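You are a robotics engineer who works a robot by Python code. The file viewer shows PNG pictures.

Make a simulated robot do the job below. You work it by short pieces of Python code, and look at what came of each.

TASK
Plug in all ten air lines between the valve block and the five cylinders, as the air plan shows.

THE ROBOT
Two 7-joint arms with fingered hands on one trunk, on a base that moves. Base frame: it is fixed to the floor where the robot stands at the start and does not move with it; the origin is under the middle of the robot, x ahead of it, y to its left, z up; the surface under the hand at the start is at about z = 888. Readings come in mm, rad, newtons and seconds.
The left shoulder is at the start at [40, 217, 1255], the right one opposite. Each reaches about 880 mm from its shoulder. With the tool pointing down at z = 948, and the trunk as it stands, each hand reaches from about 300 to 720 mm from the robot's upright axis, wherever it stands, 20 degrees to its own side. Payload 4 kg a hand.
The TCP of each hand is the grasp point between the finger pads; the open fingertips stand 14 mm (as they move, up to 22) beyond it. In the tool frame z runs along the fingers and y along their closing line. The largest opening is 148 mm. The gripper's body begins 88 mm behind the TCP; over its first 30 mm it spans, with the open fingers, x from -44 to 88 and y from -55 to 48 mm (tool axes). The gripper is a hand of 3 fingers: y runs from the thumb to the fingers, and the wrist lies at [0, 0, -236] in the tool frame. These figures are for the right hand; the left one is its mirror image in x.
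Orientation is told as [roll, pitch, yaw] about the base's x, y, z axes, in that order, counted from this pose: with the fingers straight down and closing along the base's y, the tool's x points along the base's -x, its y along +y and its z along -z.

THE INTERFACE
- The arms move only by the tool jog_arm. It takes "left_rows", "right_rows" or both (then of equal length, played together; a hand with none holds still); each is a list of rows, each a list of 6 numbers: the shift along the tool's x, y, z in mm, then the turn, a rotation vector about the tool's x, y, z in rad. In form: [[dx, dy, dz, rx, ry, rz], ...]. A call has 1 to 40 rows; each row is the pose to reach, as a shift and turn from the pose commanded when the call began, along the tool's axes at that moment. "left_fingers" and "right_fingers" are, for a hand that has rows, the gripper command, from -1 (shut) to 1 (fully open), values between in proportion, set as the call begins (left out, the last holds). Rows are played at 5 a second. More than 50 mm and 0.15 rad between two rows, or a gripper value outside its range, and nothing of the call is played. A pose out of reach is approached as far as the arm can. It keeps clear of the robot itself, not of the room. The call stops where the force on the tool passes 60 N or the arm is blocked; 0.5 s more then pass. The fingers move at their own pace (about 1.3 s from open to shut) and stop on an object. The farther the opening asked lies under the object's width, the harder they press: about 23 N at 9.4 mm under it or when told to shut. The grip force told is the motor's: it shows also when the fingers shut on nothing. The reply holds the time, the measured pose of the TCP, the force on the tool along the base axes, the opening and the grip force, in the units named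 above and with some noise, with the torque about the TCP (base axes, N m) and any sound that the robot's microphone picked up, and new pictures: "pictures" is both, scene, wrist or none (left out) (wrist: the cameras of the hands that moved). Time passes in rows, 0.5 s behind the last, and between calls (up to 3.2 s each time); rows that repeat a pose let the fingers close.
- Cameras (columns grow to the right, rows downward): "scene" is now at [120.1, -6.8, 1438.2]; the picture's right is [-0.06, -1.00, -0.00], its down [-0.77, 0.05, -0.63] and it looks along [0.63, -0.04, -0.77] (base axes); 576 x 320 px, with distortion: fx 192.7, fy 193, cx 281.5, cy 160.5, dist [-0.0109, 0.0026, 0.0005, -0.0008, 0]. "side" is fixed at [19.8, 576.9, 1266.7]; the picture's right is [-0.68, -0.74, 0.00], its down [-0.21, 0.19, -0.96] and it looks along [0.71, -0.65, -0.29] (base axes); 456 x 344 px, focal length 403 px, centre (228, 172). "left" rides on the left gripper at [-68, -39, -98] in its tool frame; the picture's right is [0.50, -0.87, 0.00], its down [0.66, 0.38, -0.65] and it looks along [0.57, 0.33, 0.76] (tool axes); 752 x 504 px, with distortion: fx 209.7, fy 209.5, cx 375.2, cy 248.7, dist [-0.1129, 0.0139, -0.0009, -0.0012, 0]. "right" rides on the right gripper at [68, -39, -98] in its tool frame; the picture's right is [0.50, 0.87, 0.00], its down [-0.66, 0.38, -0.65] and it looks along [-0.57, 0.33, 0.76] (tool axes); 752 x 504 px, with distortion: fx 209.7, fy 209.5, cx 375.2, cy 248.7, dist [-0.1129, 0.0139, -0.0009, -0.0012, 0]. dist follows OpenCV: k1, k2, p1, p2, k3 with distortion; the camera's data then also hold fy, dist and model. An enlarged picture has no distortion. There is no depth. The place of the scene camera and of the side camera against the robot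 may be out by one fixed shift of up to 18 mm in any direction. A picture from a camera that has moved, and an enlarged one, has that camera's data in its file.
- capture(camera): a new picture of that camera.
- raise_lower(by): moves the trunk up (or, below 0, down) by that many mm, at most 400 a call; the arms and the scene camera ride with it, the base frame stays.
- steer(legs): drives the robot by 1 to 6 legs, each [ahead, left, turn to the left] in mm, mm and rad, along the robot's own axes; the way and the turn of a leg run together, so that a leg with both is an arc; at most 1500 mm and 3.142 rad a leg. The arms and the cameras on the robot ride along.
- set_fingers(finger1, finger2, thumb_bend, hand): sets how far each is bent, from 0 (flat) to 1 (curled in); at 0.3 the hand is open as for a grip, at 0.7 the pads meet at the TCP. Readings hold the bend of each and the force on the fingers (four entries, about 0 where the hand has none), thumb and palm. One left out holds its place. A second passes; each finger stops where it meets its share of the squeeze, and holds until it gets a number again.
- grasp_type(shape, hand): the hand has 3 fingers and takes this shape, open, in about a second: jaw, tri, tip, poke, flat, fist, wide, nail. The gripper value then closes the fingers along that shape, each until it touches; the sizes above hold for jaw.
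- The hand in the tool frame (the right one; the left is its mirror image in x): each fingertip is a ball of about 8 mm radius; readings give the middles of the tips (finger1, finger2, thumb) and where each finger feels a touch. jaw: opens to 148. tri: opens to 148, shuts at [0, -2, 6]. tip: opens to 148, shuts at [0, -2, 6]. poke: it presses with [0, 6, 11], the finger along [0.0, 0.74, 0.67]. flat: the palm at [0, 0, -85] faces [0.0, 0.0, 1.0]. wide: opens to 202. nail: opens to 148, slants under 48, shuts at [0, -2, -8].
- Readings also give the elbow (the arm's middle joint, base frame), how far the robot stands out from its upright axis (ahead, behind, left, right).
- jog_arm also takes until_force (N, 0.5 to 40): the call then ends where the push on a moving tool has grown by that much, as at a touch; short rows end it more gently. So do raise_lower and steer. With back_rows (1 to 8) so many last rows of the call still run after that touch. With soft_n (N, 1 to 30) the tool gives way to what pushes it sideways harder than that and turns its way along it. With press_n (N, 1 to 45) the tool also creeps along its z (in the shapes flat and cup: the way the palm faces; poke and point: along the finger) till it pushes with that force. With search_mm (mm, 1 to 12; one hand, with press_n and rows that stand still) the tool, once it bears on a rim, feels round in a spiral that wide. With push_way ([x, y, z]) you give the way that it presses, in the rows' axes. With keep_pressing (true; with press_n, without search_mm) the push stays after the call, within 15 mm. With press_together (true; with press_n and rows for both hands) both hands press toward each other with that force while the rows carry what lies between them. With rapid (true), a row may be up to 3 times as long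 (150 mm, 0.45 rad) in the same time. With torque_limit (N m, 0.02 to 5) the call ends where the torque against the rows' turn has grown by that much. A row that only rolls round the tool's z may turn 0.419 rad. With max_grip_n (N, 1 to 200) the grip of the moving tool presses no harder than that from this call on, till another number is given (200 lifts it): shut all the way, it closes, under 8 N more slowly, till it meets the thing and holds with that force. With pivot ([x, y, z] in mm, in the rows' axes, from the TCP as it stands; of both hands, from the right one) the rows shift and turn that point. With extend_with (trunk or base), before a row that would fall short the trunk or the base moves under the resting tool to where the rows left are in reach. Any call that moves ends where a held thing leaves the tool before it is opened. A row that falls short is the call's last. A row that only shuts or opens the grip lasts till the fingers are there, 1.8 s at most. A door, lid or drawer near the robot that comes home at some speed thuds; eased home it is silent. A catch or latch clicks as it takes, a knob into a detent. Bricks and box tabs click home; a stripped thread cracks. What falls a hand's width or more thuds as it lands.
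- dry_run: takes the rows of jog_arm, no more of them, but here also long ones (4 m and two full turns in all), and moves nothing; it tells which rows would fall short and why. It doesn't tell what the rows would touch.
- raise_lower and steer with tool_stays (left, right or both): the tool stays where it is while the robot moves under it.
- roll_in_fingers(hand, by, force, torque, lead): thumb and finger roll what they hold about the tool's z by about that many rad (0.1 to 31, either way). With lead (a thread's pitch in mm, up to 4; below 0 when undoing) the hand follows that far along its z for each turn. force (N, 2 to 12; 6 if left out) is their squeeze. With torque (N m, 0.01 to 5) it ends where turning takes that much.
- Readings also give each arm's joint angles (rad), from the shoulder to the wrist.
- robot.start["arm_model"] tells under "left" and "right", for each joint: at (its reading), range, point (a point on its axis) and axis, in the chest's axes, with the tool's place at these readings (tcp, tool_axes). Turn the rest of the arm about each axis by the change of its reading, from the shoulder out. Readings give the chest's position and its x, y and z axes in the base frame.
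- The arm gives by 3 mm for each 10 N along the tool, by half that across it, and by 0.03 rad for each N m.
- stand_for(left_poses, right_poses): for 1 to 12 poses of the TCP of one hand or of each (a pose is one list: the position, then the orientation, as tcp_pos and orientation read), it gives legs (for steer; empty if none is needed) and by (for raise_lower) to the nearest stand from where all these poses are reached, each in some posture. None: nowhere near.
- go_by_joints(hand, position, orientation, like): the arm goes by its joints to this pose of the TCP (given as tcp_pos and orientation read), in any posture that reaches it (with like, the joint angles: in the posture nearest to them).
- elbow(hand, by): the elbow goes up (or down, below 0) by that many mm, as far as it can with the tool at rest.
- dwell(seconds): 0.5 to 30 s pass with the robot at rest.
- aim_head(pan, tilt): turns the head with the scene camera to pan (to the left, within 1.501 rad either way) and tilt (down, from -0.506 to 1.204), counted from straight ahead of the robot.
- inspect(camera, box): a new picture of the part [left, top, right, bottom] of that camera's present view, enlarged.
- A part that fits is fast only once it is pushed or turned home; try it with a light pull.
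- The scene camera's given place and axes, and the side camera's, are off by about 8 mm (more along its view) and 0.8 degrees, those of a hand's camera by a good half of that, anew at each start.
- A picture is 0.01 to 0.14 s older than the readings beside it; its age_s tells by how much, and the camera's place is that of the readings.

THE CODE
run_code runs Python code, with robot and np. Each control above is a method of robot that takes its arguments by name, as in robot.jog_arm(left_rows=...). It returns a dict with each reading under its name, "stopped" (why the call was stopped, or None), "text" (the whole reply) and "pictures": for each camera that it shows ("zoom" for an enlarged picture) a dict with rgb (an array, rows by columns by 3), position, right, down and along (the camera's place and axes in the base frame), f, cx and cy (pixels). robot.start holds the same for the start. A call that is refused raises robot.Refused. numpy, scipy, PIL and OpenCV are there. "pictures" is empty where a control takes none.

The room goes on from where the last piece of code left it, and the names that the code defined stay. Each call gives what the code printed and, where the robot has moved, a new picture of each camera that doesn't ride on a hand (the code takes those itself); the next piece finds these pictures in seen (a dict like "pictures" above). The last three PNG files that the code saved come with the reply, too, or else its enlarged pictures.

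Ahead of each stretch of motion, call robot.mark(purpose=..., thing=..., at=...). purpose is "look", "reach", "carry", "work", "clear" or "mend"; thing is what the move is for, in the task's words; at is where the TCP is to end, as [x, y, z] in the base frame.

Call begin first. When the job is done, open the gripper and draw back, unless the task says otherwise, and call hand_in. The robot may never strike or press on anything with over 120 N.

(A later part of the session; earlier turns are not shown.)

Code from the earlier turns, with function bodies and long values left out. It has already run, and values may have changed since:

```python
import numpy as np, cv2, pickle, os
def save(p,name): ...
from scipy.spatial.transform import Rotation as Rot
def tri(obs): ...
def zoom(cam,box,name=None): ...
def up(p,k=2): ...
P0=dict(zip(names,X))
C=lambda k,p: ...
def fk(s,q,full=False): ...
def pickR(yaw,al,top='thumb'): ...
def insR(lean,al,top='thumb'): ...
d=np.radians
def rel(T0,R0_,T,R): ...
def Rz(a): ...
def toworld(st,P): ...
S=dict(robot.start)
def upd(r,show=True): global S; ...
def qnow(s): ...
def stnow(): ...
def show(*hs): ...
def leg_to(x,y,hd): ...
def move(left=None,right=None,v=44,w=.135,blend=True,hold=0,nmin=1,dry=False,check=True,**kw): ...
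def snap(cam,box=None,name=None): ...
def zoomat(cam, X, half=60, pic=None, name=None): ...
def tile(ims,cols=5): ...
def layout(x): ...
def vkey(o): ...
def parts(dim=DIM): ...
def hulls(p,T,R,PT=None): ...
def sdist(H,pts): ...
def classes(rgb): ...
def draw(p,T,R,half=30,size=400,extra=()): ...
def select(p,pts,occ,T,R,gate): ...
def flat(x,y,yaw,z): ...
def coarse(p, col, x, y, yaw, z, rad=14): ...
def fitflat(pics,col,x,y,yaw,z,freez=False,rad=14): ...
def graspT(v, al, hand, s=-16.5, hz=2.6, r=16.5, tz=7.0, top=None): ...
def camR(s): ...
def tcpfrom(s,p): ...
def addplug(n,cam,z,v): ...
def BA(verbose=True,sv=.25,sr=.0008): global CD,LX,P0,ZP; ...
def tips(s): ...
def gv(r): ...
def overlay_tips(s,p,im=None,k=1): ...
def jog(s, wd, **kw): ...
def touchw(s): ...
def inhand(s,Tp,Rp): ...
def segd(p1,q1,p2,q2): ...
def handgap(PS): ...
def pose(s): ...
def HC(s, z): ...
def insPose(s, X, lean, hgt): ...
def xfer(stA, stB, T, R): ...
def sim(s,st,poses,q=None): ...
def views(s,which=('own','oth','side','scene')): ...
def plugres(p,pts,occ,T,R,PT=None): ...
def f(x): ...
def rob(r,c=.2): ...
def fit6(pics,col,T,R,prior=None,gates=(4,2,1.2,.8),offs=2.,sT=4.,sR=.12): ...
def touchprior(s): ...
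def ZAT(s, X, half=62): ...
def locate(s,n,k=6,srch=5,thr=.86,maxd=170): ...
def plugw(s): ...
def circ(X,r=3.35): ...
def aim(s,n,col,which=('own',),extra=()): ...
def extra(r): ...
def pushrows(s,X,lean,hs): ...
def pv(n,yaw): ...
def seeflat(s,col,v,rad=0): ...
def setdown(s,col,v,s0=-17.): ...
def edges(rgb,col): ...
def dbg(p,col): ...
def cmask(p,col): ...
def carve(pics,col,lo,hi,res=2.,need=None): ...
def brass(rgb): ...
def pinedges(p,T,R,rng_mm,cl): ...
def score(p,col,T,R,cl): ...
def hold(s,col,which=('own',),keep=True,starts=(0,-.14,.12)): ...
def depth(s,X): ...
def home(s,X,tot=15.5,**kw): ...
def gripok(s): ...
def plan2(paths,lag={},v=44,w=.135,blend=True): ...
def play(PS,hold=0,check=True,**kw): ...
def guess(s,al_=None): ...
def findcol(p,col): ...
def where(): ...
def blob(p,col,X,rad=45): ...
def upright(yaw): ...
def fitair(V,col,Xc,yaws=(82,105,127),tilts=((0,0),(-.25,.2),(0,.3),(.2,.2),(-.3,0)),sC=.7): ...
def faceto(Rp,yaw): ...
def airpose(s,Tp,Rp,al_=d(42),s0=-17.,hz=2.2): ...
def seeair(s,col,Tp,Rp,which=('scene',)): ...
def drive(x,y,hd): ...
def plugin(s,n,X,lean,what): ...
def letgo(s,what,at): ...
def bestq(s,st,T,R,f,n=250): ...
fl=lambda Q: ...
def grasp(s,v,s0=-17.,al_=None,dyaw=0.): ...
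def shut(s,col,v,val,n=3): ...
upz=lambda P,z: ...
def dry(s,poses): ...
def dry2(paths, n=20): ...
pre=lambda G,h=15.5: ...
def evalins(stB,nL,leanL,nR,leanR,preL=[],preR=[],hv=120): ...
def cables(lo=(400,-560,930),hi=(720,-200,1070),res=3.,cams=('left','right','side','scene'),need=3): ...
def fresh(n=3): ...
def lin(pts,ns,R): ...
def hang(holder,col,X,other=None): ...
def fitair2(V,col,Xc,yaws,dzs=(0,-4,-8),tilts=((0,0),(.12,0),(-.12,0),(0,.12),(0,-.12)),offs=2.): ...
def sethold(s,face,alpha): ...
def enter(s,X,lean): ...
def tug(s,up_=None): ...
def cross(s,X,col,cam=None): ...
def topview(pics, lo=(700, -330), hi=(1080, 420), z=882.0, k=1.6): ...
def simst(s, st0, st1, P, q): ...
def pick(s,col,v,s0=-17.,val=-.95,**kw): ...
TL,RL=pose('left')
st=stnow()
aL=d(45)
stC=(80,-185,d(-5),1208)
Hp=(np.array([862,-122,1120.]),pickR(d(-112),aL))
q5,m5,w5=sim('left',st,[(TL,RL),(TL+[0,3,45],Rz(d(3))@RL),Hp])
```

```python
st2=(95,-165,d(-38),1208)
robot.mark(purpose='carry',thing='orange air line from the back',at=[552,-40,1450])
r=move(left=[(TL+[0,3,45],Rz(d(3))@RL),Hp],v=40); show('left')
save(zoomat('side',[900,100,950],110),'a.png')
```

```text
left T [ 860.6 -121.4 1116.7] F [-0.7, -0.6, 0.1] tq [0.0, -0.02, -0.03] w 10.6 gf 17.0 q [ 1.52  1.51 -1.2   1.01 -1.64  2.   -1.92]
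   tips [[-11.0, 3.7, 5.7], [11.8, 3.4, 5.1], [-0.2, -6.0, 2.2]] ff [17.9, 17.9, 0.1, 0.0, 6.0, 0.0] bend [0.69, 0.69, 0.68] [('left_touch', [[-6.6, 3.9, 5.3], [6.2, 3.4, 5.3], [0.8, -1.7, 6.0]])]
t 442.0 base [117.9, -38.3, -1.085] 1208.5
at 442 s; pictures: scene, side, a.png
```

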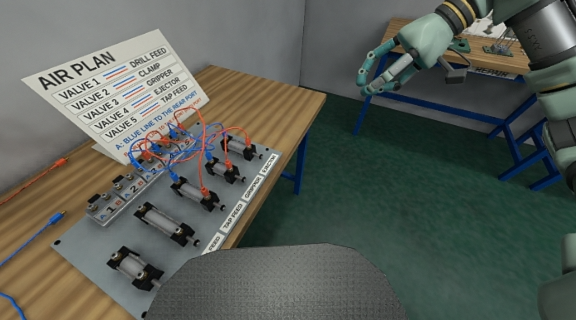

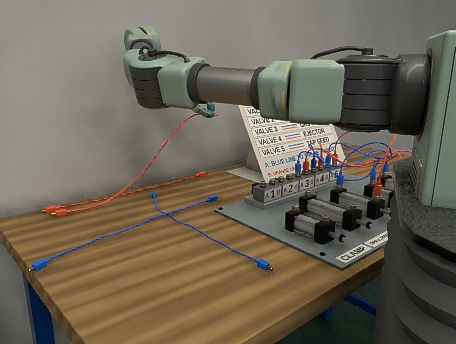

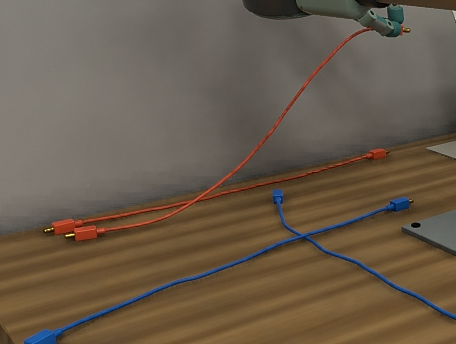

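```python
robot.mark(purpose='carry',thing='orange air line from the back',at=[552,-40,1450])
r=drive(*st2[:3]); show('left'); TL,RL=pose('left')
p=C('side',zoomat('side',[900,150,950],110)); save(p,'a.png')
Hq=(np.array([812,85,1335.]),pickR(d(-72),d(28))); Hq2=(np.array([808,85,1395.]),Hq[1]); Hr=(np.array([550,-40,1455.]),pickR(d(-100),d(30)))
def seg(A,B,fs):
    rv=Rot.from_matrix(A[1].T@B[1]).as_rotvec(); return [(A[0]+(B[0]-A[0])*f,A[1]@Rot.from_rotvec(rv*f).as_matrix()) for f in fs]
tri_=lambda n:[(2*(i/n)**2 if i<=n/2 else 1-2*(1-i/n)**2) for i in range(1,n+1)]
Lp=seg((TL,RL),Hq,[.08,.25,.45,.65,.82,.93,1])+seg(Hq,Hq2,[.25,.6,1])+seg(Hq2,Hr,tri_(13))
rows=[[float(x) for x in rel(TL,RL,T,R)] for T,R in Lp]; print(robot.dry_run(left_rows=rows)['text'][:300]); print(sim('left',stnow(),[(TL,RL),Hq,Hq2,Hr]))
```

```text
left T [ 806.4   66.9 1117.2] F [0.6, -0.6, -0.7] tq [0.01, -0.01, 0.0] w 11.5 gf 18.4 q [ 1.52  1.51 -1.2   1.01 -1.64  2.   -1.92]
   tips [[-11.4, 4.2, 4.1], [11.3, 4.5, 4.4], [-0.3, -6.7, 2.6]] ff [20.8, 20.6, 0.0, 0.0, 4.5, 0.0] bend [0.69, 0.69, 0.68] [('left_touch', [[-7.0, 3.8, 4.0], [5.5, 4.2, 4.9], [-0.2, -1.6, 5.5]])]
t 444.9 base [96.3, -165.0, -0.658] 1209.0
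every row is in reach
left fingertips at the last pose, as now bent (base frame): [[560.0, -43.0, 1449.0], [538.0, -40.0, 1449.0], [548.0, -46.0, 1458.0]]
(array([ 2.29,  1.3 , -0.96,  1.47, -1.62,  2.39, -1.06]), np.float64(0.29), np.float64(0.0))
at 445 s; pictures: scene, side, a.png
```

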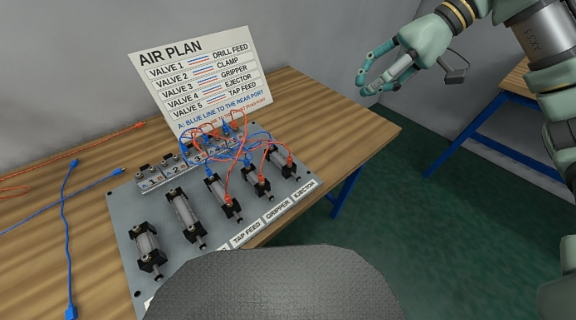

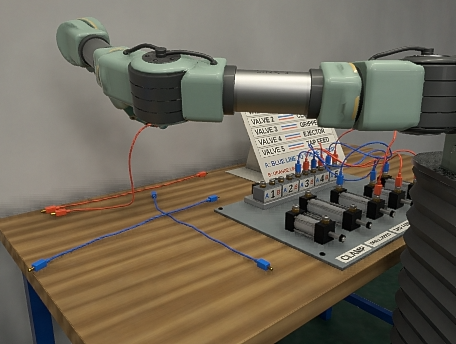

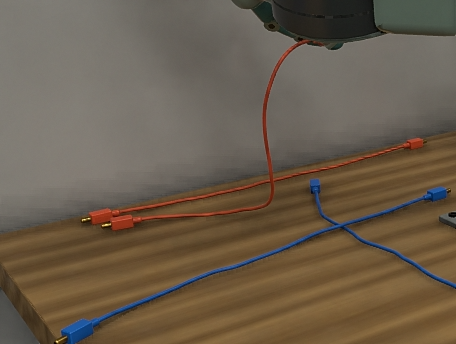

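```python
robot.mark(purpose='carry',thing='orange air line from the back',at=[550,-40,1455])
r=upd(robot.jog_arm(left_rows=rows)); show('left'); save(snap('side'),'a.png')
if not r['stopped'] and gripok('left'):
    r=upd(robot.steer(legs=[leg_to(*stC[:3])],tool_stays='left')); show()
    save(up(snap('scene')),'b.png')
```

```text
left T [ 548.6  -41.  1455.3] F [-0.1, 0.1, -0.5] tq [-0.02, -0.01, 0.05] w 11.5 gf 18.8 q [ 2.18  1.27 -0.76  1.49 -1.7   2.46 -1.04]
   tips [[-11.4, 4.2, 4.1], [11.3, 4.5, 4.4], [-0.3, -6.7, 2.6]] ff [20.7, 20.2, 0.0, 0.0, 4.1, 0.0] bend [0.69, 0.69, 0.68] [('left_touch', [[-6.9, 3.4, 4.2], [6.3, 3.8, 3.6], [0.8, -2.9, 5.8]])]
t 450.6 base [96.3, -164.9, -0.658] 1206.2
left T [ 548.9  -43.2 1454.8] F [0.0, 0.5, -0.7] tq [0.0, -0.02, -0.02] w 11.1 gf 18.5 q [ 2.    0.67 -0.9   1.06 -1.59  2.32 -1.44]
   tips [[-11.4, 4.2, 4.1], [11.3, 4.5, 4.4], [-0.5, -7.0, 2.9]] ff [21.0, 20.7, 0.0, 0.0, 3.9, 0.1] bend [0.69, 0.69, 0.68] [('left_touch', [[-6.8, 4.2, 3.9], [6.2, 4.3, 4.3], [0.4, -1.7, 6.1]])]
right T [ 565.9 -452.6 1161.1] F [0.0, 0.8, -0.9] tq [0.01, -0.03, 0.02] w 8.6 gf 0.0 q [ 1.44  0.88 -0.86  1.59  2.68 -2.09  0.02]
   tips [[17.5, 10.2, 5.8], [-16.5, 10.0, 5.4], [-0.5, -6.6, 3.3]] ff [0.1, 0.0, 0.1, 0.0, 0.1, 0.0] bend [0.64, 0.64, 0.68] []
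t 456.5 base [80.8, -189.5, -0.088] 1206.6
at 457 s; pictures: scene, side, a.png, b.png
```

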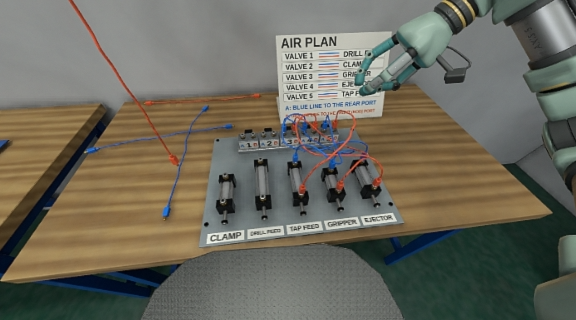

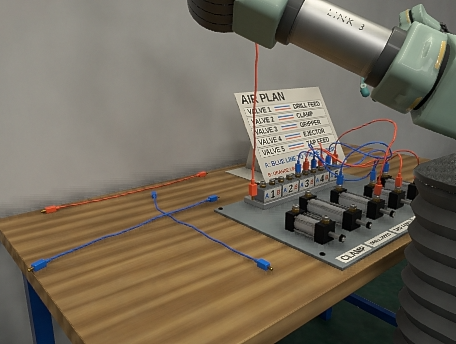

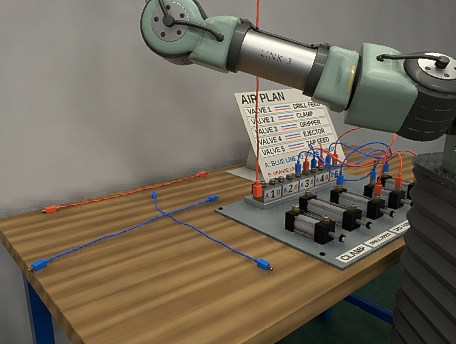

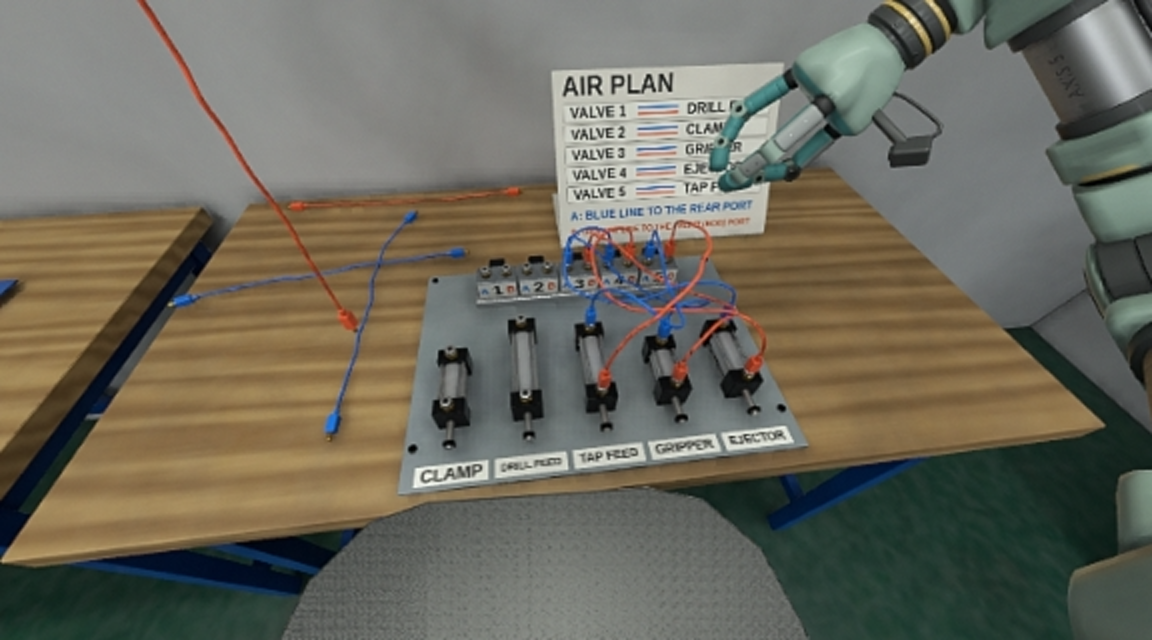

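```python
def hang2(holder,col,X,cams=('scene','side')):
    V=[C(c,zoomat(c,X,48 if c=='scene' else 38)) for c in cams]+[ZAT(holder,X,62)]; V=[p for p in V if p is not None]
    Y,res=tri([(p,)+blob(p,col,X,50) for p in V[:2]]); return Y,res,V
Xh=np.array([557,12,1005.])
for i in range(3):
    Xh,res,V=hang2('left','o',Xh); print(Xh,np.round(res,1))
sc_,Tp,Rp,ims=fitair2(V,'o',Xh,(-130,-110,-90,-70),dzs=(0,-3),tilts=((0,0),(.12,0),(-.12,0),(0,.12),(0,-.12)),offs=3.)
Rp=faceto(Rp,d(-100)); print(np.degrees(np.arctan2(Rp[1,2],Rp[0,2]))); save(tile(ims,3),'a.png')
```

```text
[ 561.88   11.2  1002.68] [1.4 1.4]
[562.52  11.73 999.22] [0.1 0.1]
[ 561.86   11.24 1002.72] [1.4 1.4]
96.7 [561.33  10.5  987.78] [-0.   -0.03 -1.  ] u yaw -100 [ 1.29  0.62  0.43 -1.5   0.44  0.31]
98.8 [561.32  10.48 987.79] [-0.   -0.03 -1.  ] u yaw -100 [ 1.25  0.68  0.44 -1.49  0.44  0.34]
98.8 [561.3   10.47 987.81] [-0.   -0.03 -1.  ] u yaw -101 [ 1.23  0.75  0.44 -1.45  0.45  0.37]
-99.59012136024141
at 458 s; pictures: a.png
```

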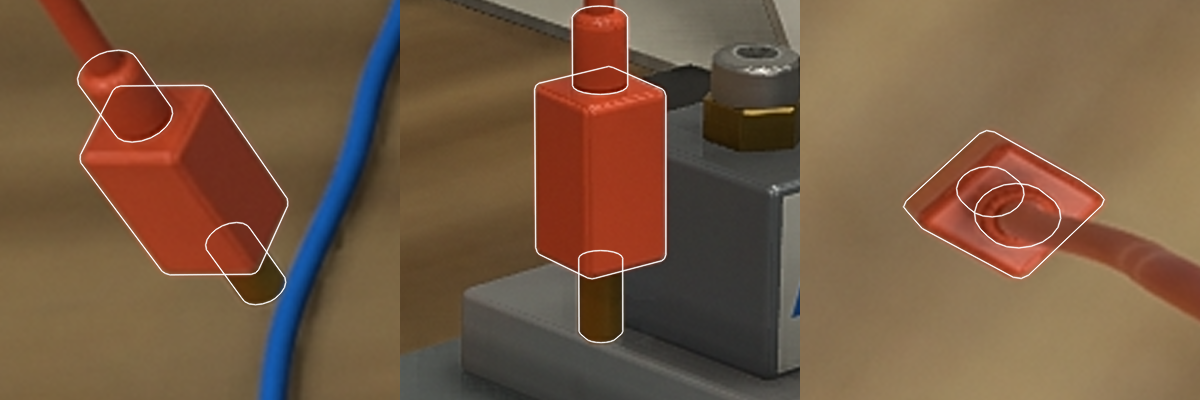

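```python
A=airpose('right',Tp,Rp,al_=d(44)); A0=(A[0]+25*Rp[:,2],A[1]); TR,RR=pose('right')
robot.mark(purpose='reach',thing='hanging plug of the orange air line',at=[float(x) for x in A[0]])
r=move(right=[(np.array([555,-230,1145.]),RR),(A0[0]+[-8,-50,30],A0[1]),A0],v=42,hold=2,right_fingers=gv(22)); show('right')
T2,R2,ims=seeair('right','o',Tp,Rp,which=('scene','side')); save(tile(ims,3),'a.png')
```

```text
right T [ 552.8  -25.7 1003.3] F [0.4, -0.4, -0.8] tq [0.01, 0.04, 0.01] w 25.8 gf 0.0 q [ 1.13  0.04 -1.08  1.69  1.63 -1.56  0.41]
   tips [[19.1, 10.9, 5.2], [-18.7, 11.1, 5.7], [0.0, -22.0, 5.6]] ff [0.1, 0.1, 0.0, 0.0, 0.1, 0.1] bend [0.63, 0.62, 0.63] []
t 461.5 base [80.8, -189.5, -0.088] 1209.1
air plug [561.09  12.86 987.97] shift [-0.25  2.36  0.19] turn 3.5 rms 0.12 [ 0.88 -2.03 -0.44  0.42  0.08  0.65]
at 462 s; pictures: scene, side, a.png
```

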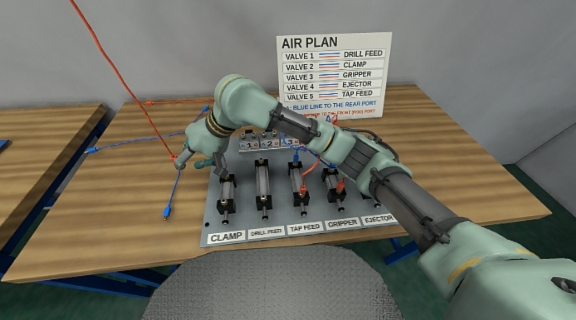

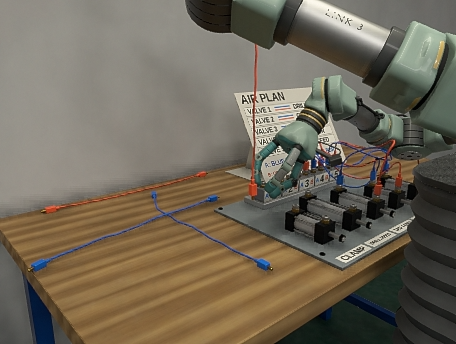

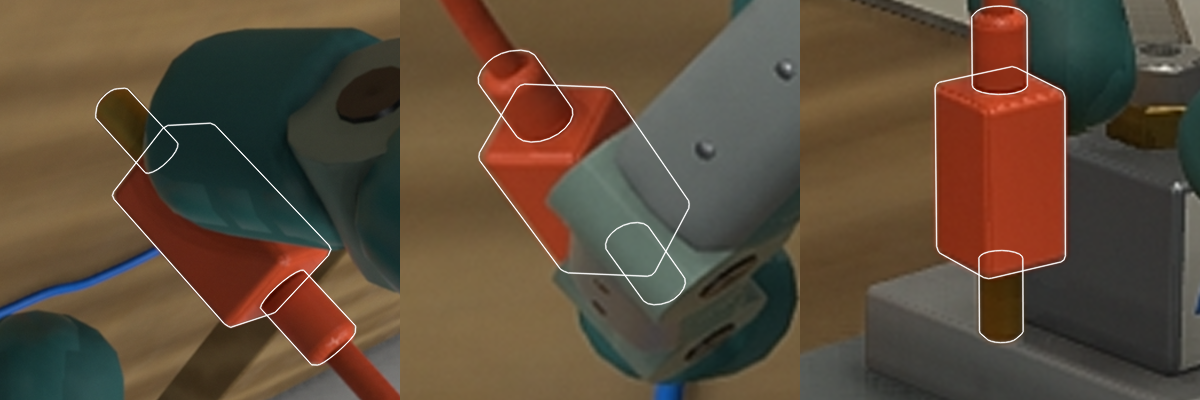

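```python
print(S['right_elbow'])
Tp,Rp=T2,R2
A=airpose('right',Tp,Rp,al_=d(44))
robot.mark(purpose='reach',thing='hanging plug of the orange air line',at=[float(x) for x in A[0]])
r=move(right=[A],v=10,hold=2,check=False,right_fingers=gv(20))
T2,R2,ims=seeair('right','o',Tp,Rp,which=('side',)); tp=tips('right'); off=R2.T@(tp[:2].mean(0)-T2); print('tips mid',off)
if abs(off[1])<2.2 and -19.5<off[0]<-15 and 0.5<off[2]<4.:
    ims+=shut('right','o',None,-.95); print(gripok('right'))
save(tile(ims,3),'a.png'); print(S['right_elbow'])
```

```text
[440.3, -422.3, 1065.2]
air plug [561.12  12.83 987.29] shift [ 0.04 -0.03 -0.68] turn 1.3 rms 0.09 [ 0.5  -0.11  1.15]
tips mid [-19.6    0.33  -0.12]
[441.5, -393.7, 1065.9]
at 464 s; pictures: scene, side, a.png
```

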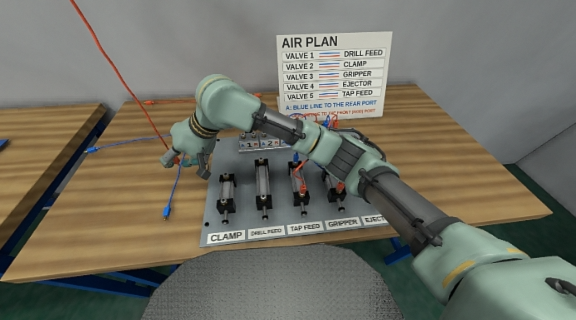

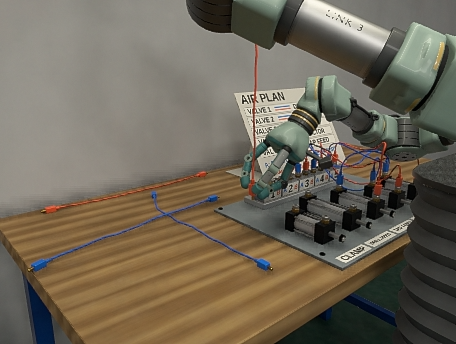

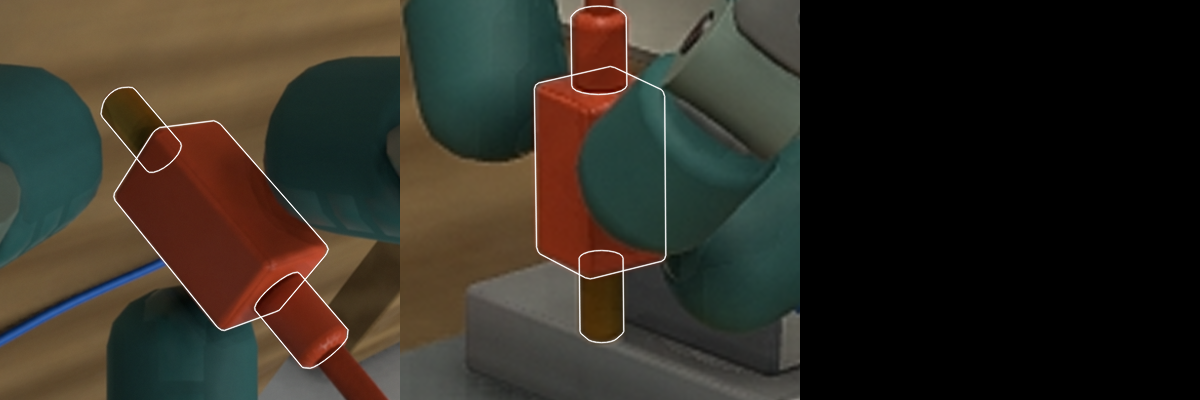

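```python
robot.mark(purpose='reach',thing='hanging plug of the orange air line',at=[float(x) for x in pose('right')[0]])
ims=shut('right','o',None,-.95); print(gripok('right')); ims+=hold('right','o',('own','side'))+hold('left','o'); save(tile(ims,4),'a.png')
save(zoomat('side',[450,-400,1020],60),'b.png')
st=stnow(); TR,RR=pose('right'); TL,RL=pose('left')
for le in (-80,-90,-100):
    P=insPose('right',P0['clampF'],d(le),0); q,m,w=sim('right',st,[(TR,RR),pre(P,60),P]); t,r_,ps_,ax=fk('right',q,True); print(le,m,q.round(2),toworld(st,ps_)[3:6].round())
t,r_,ps_,ax=fk('right',qnow('right'),True); print(toworld(st,ps_).round(),S['right_elbow'])
```

```text
shut ff [17.6, 17.3, 0.0, 0.0, 12.0, 0.0] bend [0.68, 0.69, 0.68] w 11.9 F [-0.2, -0.6, 0.4]
right scores [10.7, 10.0, 10.8] rms 0.13 alpha 34.7 face [ 1.08 -4.48 19.7 ] change [-0.07 -2.23 -0.3 ] 3.3 deg touches [[-18.0, -6.4, 0.3], [-17.3, 6.3, 0.7], [-12.2, 1.0, 6.5]]
True
right scores [50.4, 50.4, 50.2] rms 0.12 alpha 34.6 face [ 1.17 -4.16 19.73] change [0.09 0.32 0.03] 0.3 deg touches [[-17.8, -6.3, 0.6], [-17.2, 6.4, 0.9], [-12.1, 1.1, 6.8]]
left scores [22.0, 22.0, 22.4] rms 0.12 alpha 36.6 face [-0.18 -3.85 19.17] change [-0.85  0.52  0.52] 2.8 deg touches [[-17.2, 6.2, 2.5], [-16.9, -6.6, 2.9], [-11.7, -0.0, 6.5]]
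-80 0.42 [ 1.11  0.22 -1.16  1.91  1.9  -1.68  0.21] [[ 423. -492. 1055.]
 [ 462. -411. 1081.]
 [ 486. -239. 1156.]]
-90 0.42 [ 1.1   0.24 -1.18  2.01  1.77 -1.65  0.45] [[ 420. -498. 1053.]
 [ 453. -414. 1080.]
 [ 461. -241. 1156.]]
-100 0.41 [ 1.1   0.24 -1.22  2.09  1.64 -1.66  0.7 ] [[ 420. -499. 1054.]
 [ 445. -413. 1081.]
 [ 437. -239. 1156.]]
[[ 105. -340. 1206.]
 [  99. -410. 1206.]
 [ 199. -414. 1161.]
 [ 438. -399. 1068.]
 [ 482. -321. 1097.]
 [ 514. -156. 1184.]
 [ 523. -121. 1143.]] [441.5, -393.7, 1065.9]
at 474 s; pictures: scene, side, a.png, b.png
```

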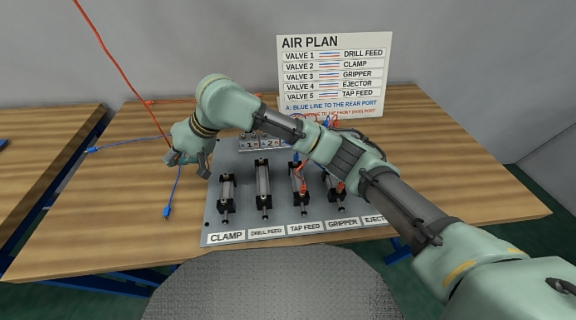

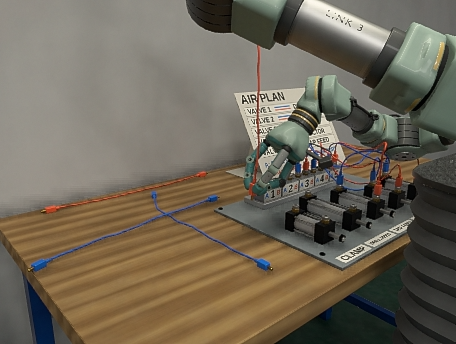

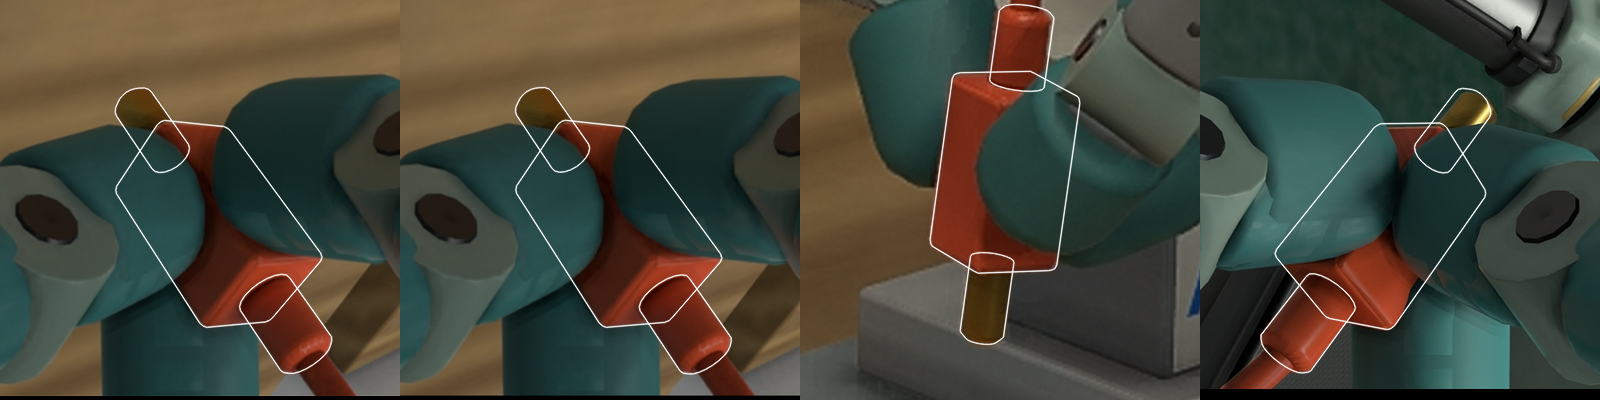

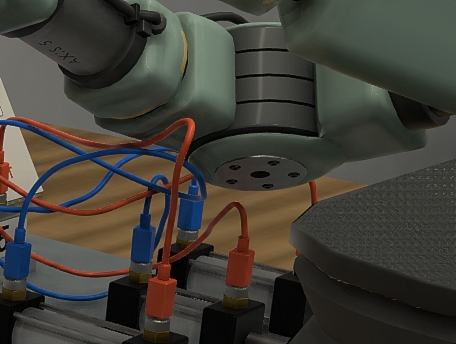

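```python
robot.mark(purpose='clear',thing='right elbow off the installed air lines',at=[float(x) for x in pose('right')[0]])
r=upd(robot.elbow(hand='right',by=120)); show('right'); print(S['right_elbow'],r['text'][:200])
save(zoomat('side',[500,-380,1020],70),'b.png')
st=stnow(); TR,RR=pose('right'); TL,RL=pose('left')
for le in (-80,-90,-100):
    P=insPose('right',P0['clampF'],d(le),0); q,m,w=sim('right',st,[(TR,RR),pre(P,60),P]); t,r_,ps_,ax=fk('right',q,True); print(le,m,q.round(2),toworld(st,ps_)[3].round())
```

```text
right T [ 561.1    3.4 1007. ] F [0.0, 0.2, -0.5] tq [0.01, 0.03, -0.02] w 10.9 gf 18.3 q [ 1.55  0.05 -1.6   1.64  1.64 -0.96  0.47]
   tips [[11.9, 4.7, 5.4], [-9.5, 4.5, 5.2], [0.0, -9.0, 4.1]] ff [19.8, 19.6, 0.1, 0.0, 4.1, 0.1] bend [0.68, 0.69, 0.68] [('right_touch', [[6.8, 5.2, 4.6], [-6.8, 4.7, 5.0], [-0.3, -3.4, 7.2]])]
t 476.1 base [80.8, -189.5, -0.088] 1201.7
[466.0, -427.6, 1194.0] clock: 476.1
left_tcp_pos: [550.5, -42.0, 1454.9]
left_orientation: [-1.044, -0.002, -0.18]
left_ft_force: [0.3, -0.8, -0.9]
left_wrist_torque: [-0.02, 0.0, 0.02]
left_grip_width: 11.1
left_gripper_fo
-80 0.5 [ 1.48  0.29 -1.62  1.92  1.91 -1.1   0.04] [ 449. -515. 1171.]
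-90 0.49 [ 1.51  0.3  -1.67  2.01  1.71 -1.04  0.35] [ 448. -519. 1181.]
-100 0.41 [ 1.54  0.29 -1.71  2.1   1.52 -1.05  0.7 ] [ 450. -516. 1189.]
at 477 s; pictures: scene, side, b.png
```

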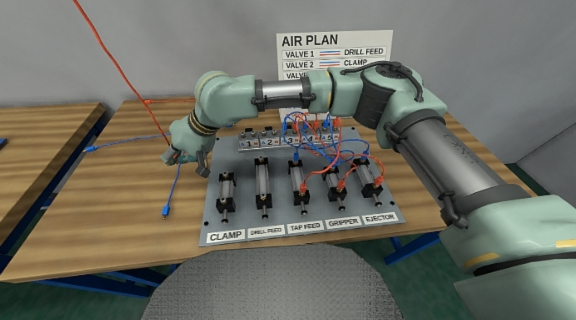

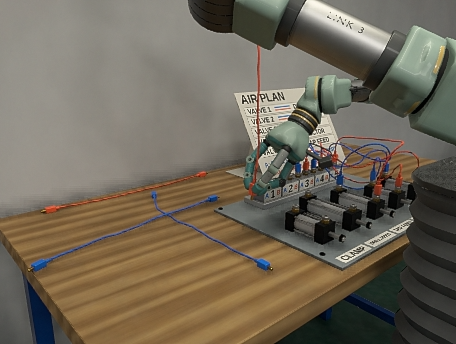

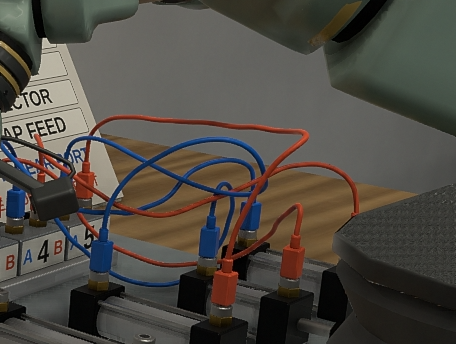

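```python
leanL=d(82); leanR=d(-90)
HL=insPose('left',P0['2B']+[4,10,0],leanL,115); HR=insPose('right',P0['clampF'],leanR,60)
def rollpath(s,A,B,keys):
    rv=Rot.from_matrix(A[1].T@B[1]).as_rotvec(); best=None
    for rv2 in (rv,rv*(1-2*np.pi/np.linalg.norm(rv))):
        mids=[(A[0]+(B[0]-A[0])*f+np.array(o,float),A[1]@Rot.from_rotvec(rv2*g).as_matrix()) for f,g,o in keys]
        q,m,w=sim(s,stnow(),[A]+mids+[B]); print('roll %.2f'%np.linalg.norm(rv2),m,w,q.round(1))
        if best is None or (m-w/50)>best[0]: best=(m-w/50,mids+[B])
    return best[1]
pl_=rollpath('left',(TL,RL),HL,((.25,.1,[15,20,0]),(.6,.42,[25,30,0]),(.85,.72,[12,15,0])))
PS=plan2({'left':pl_,'right':[(np.array([520,-45,1030.]),RR),HR]},lag={'right':3},w=.14); print(handgap(PS)); print([int(np.linalg.norm(a[0]-b[0])) for a,b in zip(PS['left'],PS['right'])])
robot.mark(purpose='carry',thing='orange air line to valve 2 B and the clamp front port',at=[float(x) for x in HL[0]])
if handgap(PS).min()>170:
    r=play(PS); show(); print(S['left_elbow'],S['right_elbow']); save(snap('left'),'a.png'); save(snap('right'),'b.png'); save(zoomat('side',[620,-230,1020],70),'c.png')
```

```text
roll 3.08 0.0 447.7 [ 1.6  0.3 -1.4  1.1 -1.6  1.6 -3. ]
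roll 3.20 0.61 0.0 [ 1.5  0.3 -1.   1.1 -2.   1.9  1.7]
[275. 248. 216. 201. 201. 209. 216. 222. 224. 222. 220. 217. 215. 213. 213. 214. 216. 218. 219. 221. 223. 225. 228. 231. 232.]
[436, 408, 375, 349, 325, 308, 305, 305, 302, 294, 287, 280, 275, 270, 267, 264, 263, 262, 262, 262, 263, 264, 266, 268, 269]
left hand would fall short: row 24, 25 (row 24: joint 7 at its end (1 is at the shoulder); short by 4.0 mm and 1.937 rad; another posture of the arm reaches the last pose; with extend_with the robot looks for a place from which the rows are in reach)
left fingertips at the last pose, as now bent (base frame): [[676.0, -243.0, 1083.0], [698.0, -246.0, 1083.0], [688.0, -235.0, 1077.0]]
right fingertips at the last pose, as now bent (base frame): [[448.0, -100.0, 1019.0], [470.0, -100.0, 1019.0], [460.0, -112.0, 1012.0]]
left T [ 550.5  -42.  1454.9] F [0.3, -0.8, -0.9] tq [-0.02, 0.0, 0.02] w 11.1 gf 19.0 q [ 2.02  0.66 -0.91  1.03 -1.59  2.33 -1.46]
   tips [[-11.4, 4.2, 4.1], [11.3, 4.5, 4.4], [-0.5, -7.0, 2.9]] ff [21.2, 21.2, 0.0, 0.0, 3.6, 0.1] bend [0.69, 0.69, 0.68] [('left_touch', [[-6.8, 3.7, 3.9], [6.6, 3.5, 3.7], [0.0, -1.7, 5.7]])]
right T [ 561.1    3.4 1007. ] F [0.0, 0.2, -0.5] tq [0.01, 0.03, -0.02] w 10.9 gf 18.3 q [ 1.55  0.05 -1.6   1.64  1.64 -0.96  0.47]
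   tips [[11.9, 4.7, 5.4], [-9.5, 4.5, 5.2], [0.0, -9.0, 4.1]] ff [19.8, 19.6, 0.1, 0.0, 4.1, 0.1] bend [0.68, 0.69, 0.68] [('right_touch', [[6.8, 5.2, 4.6], [-6.8, 4.7, 5.0], [-0.3, -3.4, 7.2]])]
t 476.1 base [80.8, -189.5, -0.088] 1201.7
[425.3, 207.0, 1352.5] [466.0, -427.6, 1194.0]
at 478 s; pictures: scene, side, a.png, b.png, c.png
```

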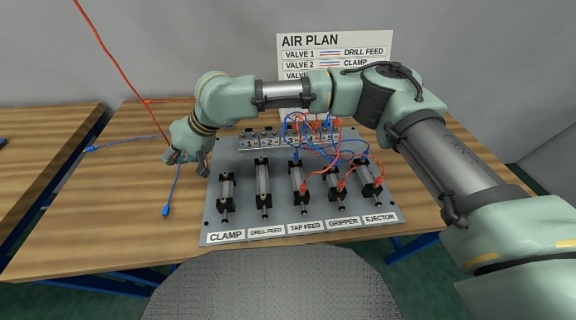

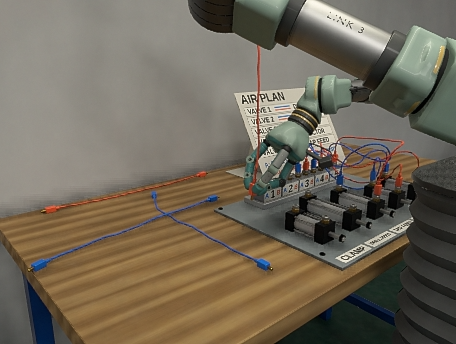

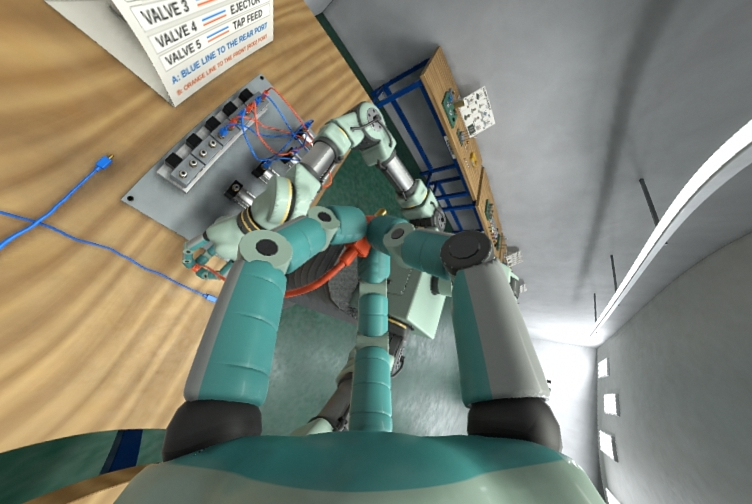

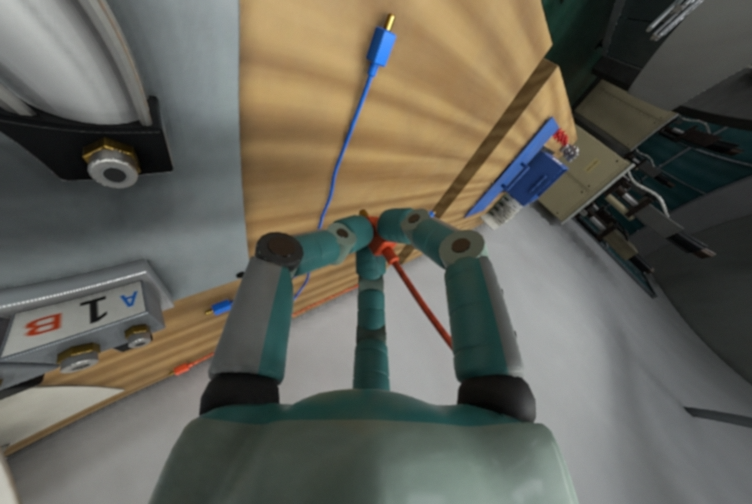

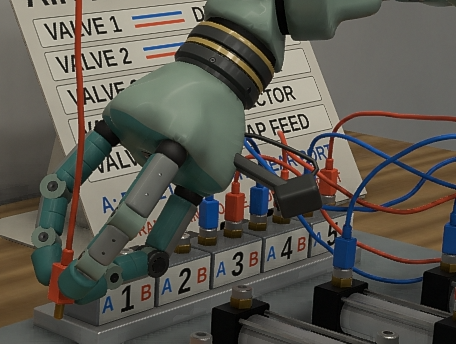

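```python
def torows(s,P):
    out=[]; last=np.zeros(3)
    for T,R in P:
        r=np.array(rel(*pose(s),T,R),float); n=np.linalg.norm(r[3:])
        if n>2:
            alt=r[3:]*(1-2*np.pi/n)
            if np.linalg.norm(alt-last)<np.linalg.norm(r[3:]-last): r[3:]=alt
        last=r[3:]; out.append([float(x) for x in r])
    return out
def play(PS,hold=0,check=True,**kw):
    rows={s+'_rows':torows(s,p+[p[-1]]*hold) for s,p in PS.items()}
    if check:
        r=robot.dry_run(**rows)
        if 'would fall short' in r['text']: print(r['text'][:600]); return None
    return upd(robot.jog_arm(**rows,**kw))
robot.mark(purpose='carry',thing='orange air line to valve 2 B and the clamp front port',at=[float(x) for x in HL[0]])
r=play(PS); show(); print(S['left_elbow'],S['right_elbow']); save(snap('left'),'a.png'); save(snap('right'),'b.png'); save(zoomat('side',[620,-230,1020],70),'c.png')
```

```text
left T [ 687.6 -240.  1084. ] F [0.9, -0.2, 0.1] tq [-0.03, -0.03, 0.02] w 11.1 gf 18.3 q [ 1.45  0.28 -1.    1.12 -2.06  1.89  1.78]
   tips [[-11.4, 4.2, 4.1], [11.3, 4.5, 4.4], [-0.5, -7.0, 2.9]] ff [21.2, 21.0, 0.0, 0.1, 2.7, 0.0] bend [0.69, 0.69, 0.68] [('left_touch', [[-6.7, 5.2, 4.3], [6.5, 4.2, 3.6], [0.6, -2.1, 6.7]])]
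right T [ 459.4 -107.3 1019.7] F [0.0, 0.6, -0.2] tq [0.0, -0.02, 0.02] w 10.9 gf 17.8 q [ 1.67  0.31 -1.62  2.07  1.85 -1.07  0.41]
   tips [[11.9, 4.7, 5.4], [-9.5, 4.5, 5.2], [0.0, -9.0, 4.1]] ff [19.9, 19.6, 0.0, 0.0, 3.6, 0.0] bend [0.68, 0.69, 0.68] [('right_touch', [[7.0, 5.4, 5.1], [-6.3, 4.7, 4.3], [0.1, -3.8, 7.1]])]
t 484.3 base [80.8, -189.5, -0.088] 1198.5
[505.9, 70.5, 1173.1] [447.3, -516.5, 1233.6]
at 484 s; pictures: scene, side, a.png, b.png, c.png
```

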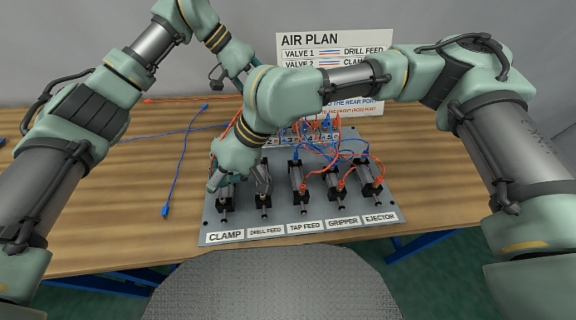

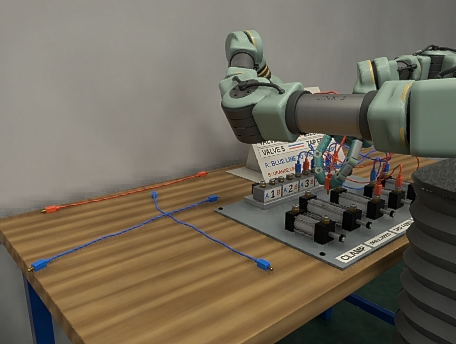

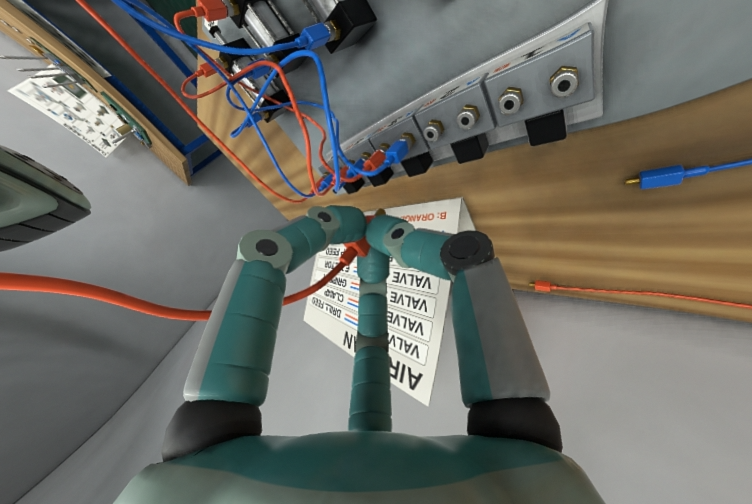

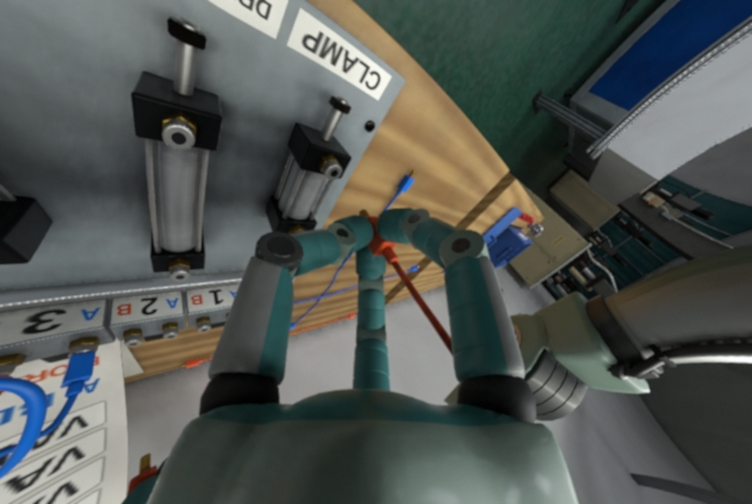

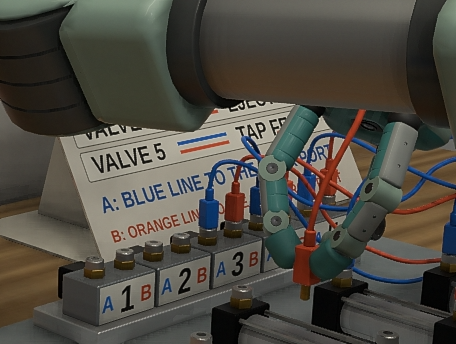

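```python
ims=hold('left','o')+hold('right','o')
PL20=insPose('left',P0['2B']+[.3,.5,0],leanL,20); PR20=insPose('right',P0['clampF']+[-.5,1.,0],leanR,20)
robot.mark(purpose='carry',thing='orange air line to valve 2 B and the clamp front port',at=[float(x) for x in PL20[0]])
PS=plan2({'left':[(PL20[0]+[2,6,45],PL20[1]),PL20],'right':[PR20]},v=28); print(handgap(PS))
r=play(PS,hold=3); show(); print(S['left_elbow'],S['right_elbow'])
XL,imL=aim('left','2B','o'); XR,imR=aim('right','clampF','o'); save(tile(imL+imR,4),'a.png')
```

```text
left scores [14.3, 14.3, 14.3] rms 0.12 alpha 36.0 face [ 0.57 -3.49 19.55] change [0.76 0.36 0.38] 1.1 deg touches [[-17.7, 6.7, 1.9], [-17.2, -6.5, 3.1], [-11.2, -0.4, 6.4]]
right scores [18.9, 18.8, 19.1] rms 0.18 alpha 31.9 face [ 1.   -3.49 20.44] change [-0.17  0.67  0.71] 2.8 deg touches [[-17.7, -6.1, 0.7], [-18.0, 7.2, 1.4], [-11.2, 1.0, 7.3]]
[233. 232. 232. 233. 233.]
left T [ 682.1 -246.1  988.7] F [-0.4, 0.5, -0.7] tq [0.02, 0.03, 0.01] w 11.0 gf 17.6 q [ 1.29  0.28 -1.02  1.16 -2.1   1.75  1.82]
   tips [[-11.4, 4.2, 4.1], [11.3, 4.5, 4.4], [-0.5, -7.0, 2.9]] ff [21.0, 20.7, 0.0, 0.1, 2.5, 0.1] bend [0.69, 0.69, 0.68] [('left_touch', [[-7.1, 4.6, 3.8], [6.0, 3.5, 4.2], [0.5, -2.2, 6.2]])]
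right T [ 460.8 -105.3  982.6] F [-0.3, -0.2, -0.3] tq [0.02, 0.01, -0.01] w 10.9 gf 18.1 q [ 1.61  0.28 -1.67  2.05  1.78 -1.07  0.41]
   tips [[11.9, 4.7, 5.4], [-9.5, 4.5, 5.2], [0.0, -9.0, 4.1]] ff [20.0, 19.7, 0.0, 0.0, 3.5, 0.1] bend [0.68, 0.69, 0.68] [('right_touch', [[6.7, 5.3, 5.2], [-5.7, 4.1, 4.6], [-0.1, -2.9, 6.6]])]
t 486.1 base [80.8, -189.5, -0.088] 1198.5
[493.5, 71.2, 1114.4] [454.4, -510.2, 1210.6]
left scores [18.1, 18.1, 18.5] rms 0.20 alpha 35.1 face [ 0.31 -3.61 19.08] change [-0.26 -0.11 -0.47] 1.0 deg touches [[-17.5, 6.6, 2.0], [-16.0, -6.3, 2.8], [-11.3, -0.6, 6.3]]
port 2B seen ['2B', '2A', '1B', '1A'] offset [-0.97  1.14  0.67] res 0.4
tip - port [0.15 1.49 8.37] tilt 0.7
right scores [16.8, 16.7, 17.1] rms 0.14 alpha 31.7 face [ 0.92 -3.39 20.6 ] change [-0.08  0.11  0.16] 0.1 deg touches [[-17.7, -5.9, 0.9], [-17.6, 6.6, 1.9], [-12.2, 1.2, 6.9]]
port clampF seen ['clampF', 'drillF', 'drillR'] offset [-0.15  1.57 -0.07] res 0.2
tip - port [0.19 0.6  9.23] tilt 0.4
at 486 s; pictures: scene, side, a.png
```

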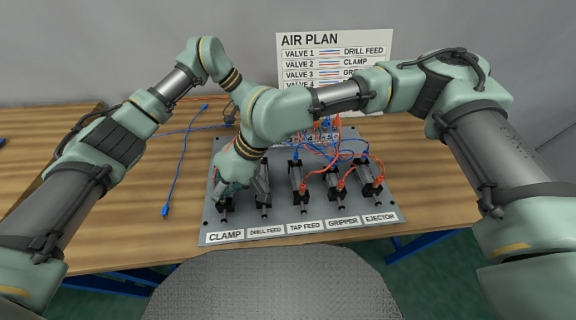

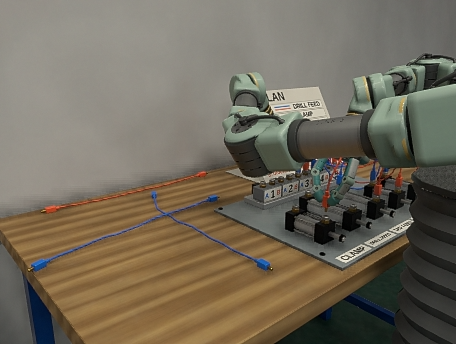

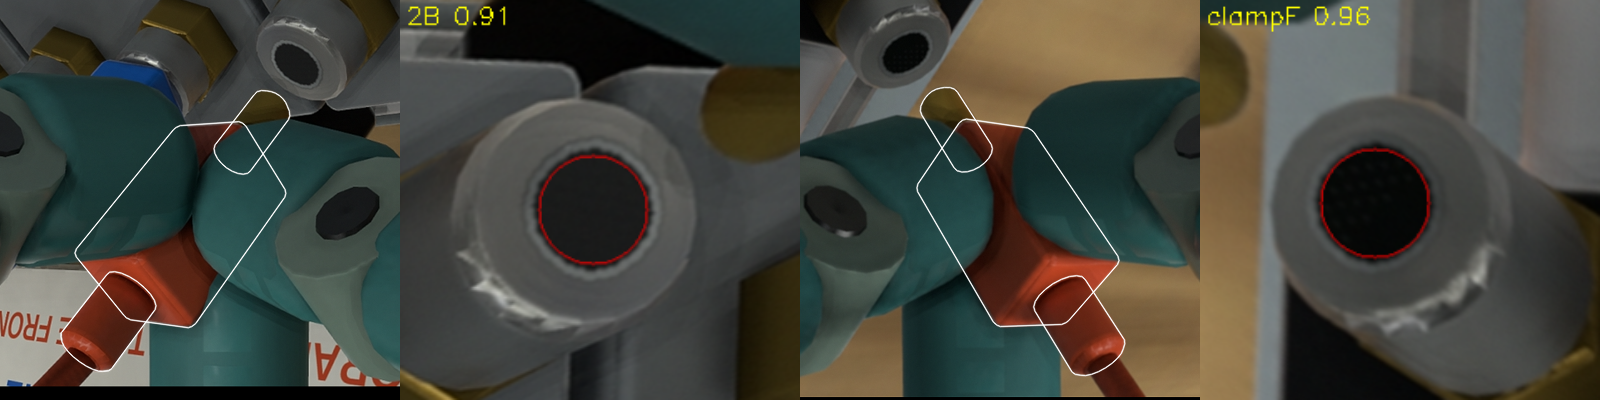

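```python
okL=plugin('left','2B',XL,leanL,'orange line into valve port 2 B'); print(okL); show('left')
save(zoom('left',[290,150,470,280]),'a.png')
if okL:
    letgo('left','orange line at valve port 2 B',pose('left')[0])
    XR,imR=aim('right','clampF','o')
    okR=plugin('right','clampF',XR,leanR,'orange line into the clamp front port'); print(okR); show('right')
    save(zoom('right',[290,150,470,280]),'b.png')
```

```text
entered [ 2.04 -1.83 -3.16] F [-1.4, 2.7, 4.8] ff [21.9, 20.6, 0.1, 0.0, 4.4, 0.0]
False
left T [ 683.4 -249.6  976.9] F [-1.4, 2.7, 4.8] tq [0.01, 0.06, 0.01] w 11.6 gf 18.4 q [ 1.27  0.27 -1.02  1.16 -2.11  1.73  1.84]
   tips [[-11.4, 4.2, 4.1], [11.3, 4.5, 4.4], [-0.5, -7.0, 2.9]] ff [21.9, 20.6, 0.1, 0.0, 4.4, 0.0] bend [0.69, 0.69, 0.68] [('left_touch', [[-7.7, 3.8, 4.5], [5.1, 3.5, 3.3], [-0.2, -2.1, 6.0]])]
t 487.7 base [80.8, -189.5, -0.088] 1198.4
at 488 s; pictures: scene, side, a.png
```

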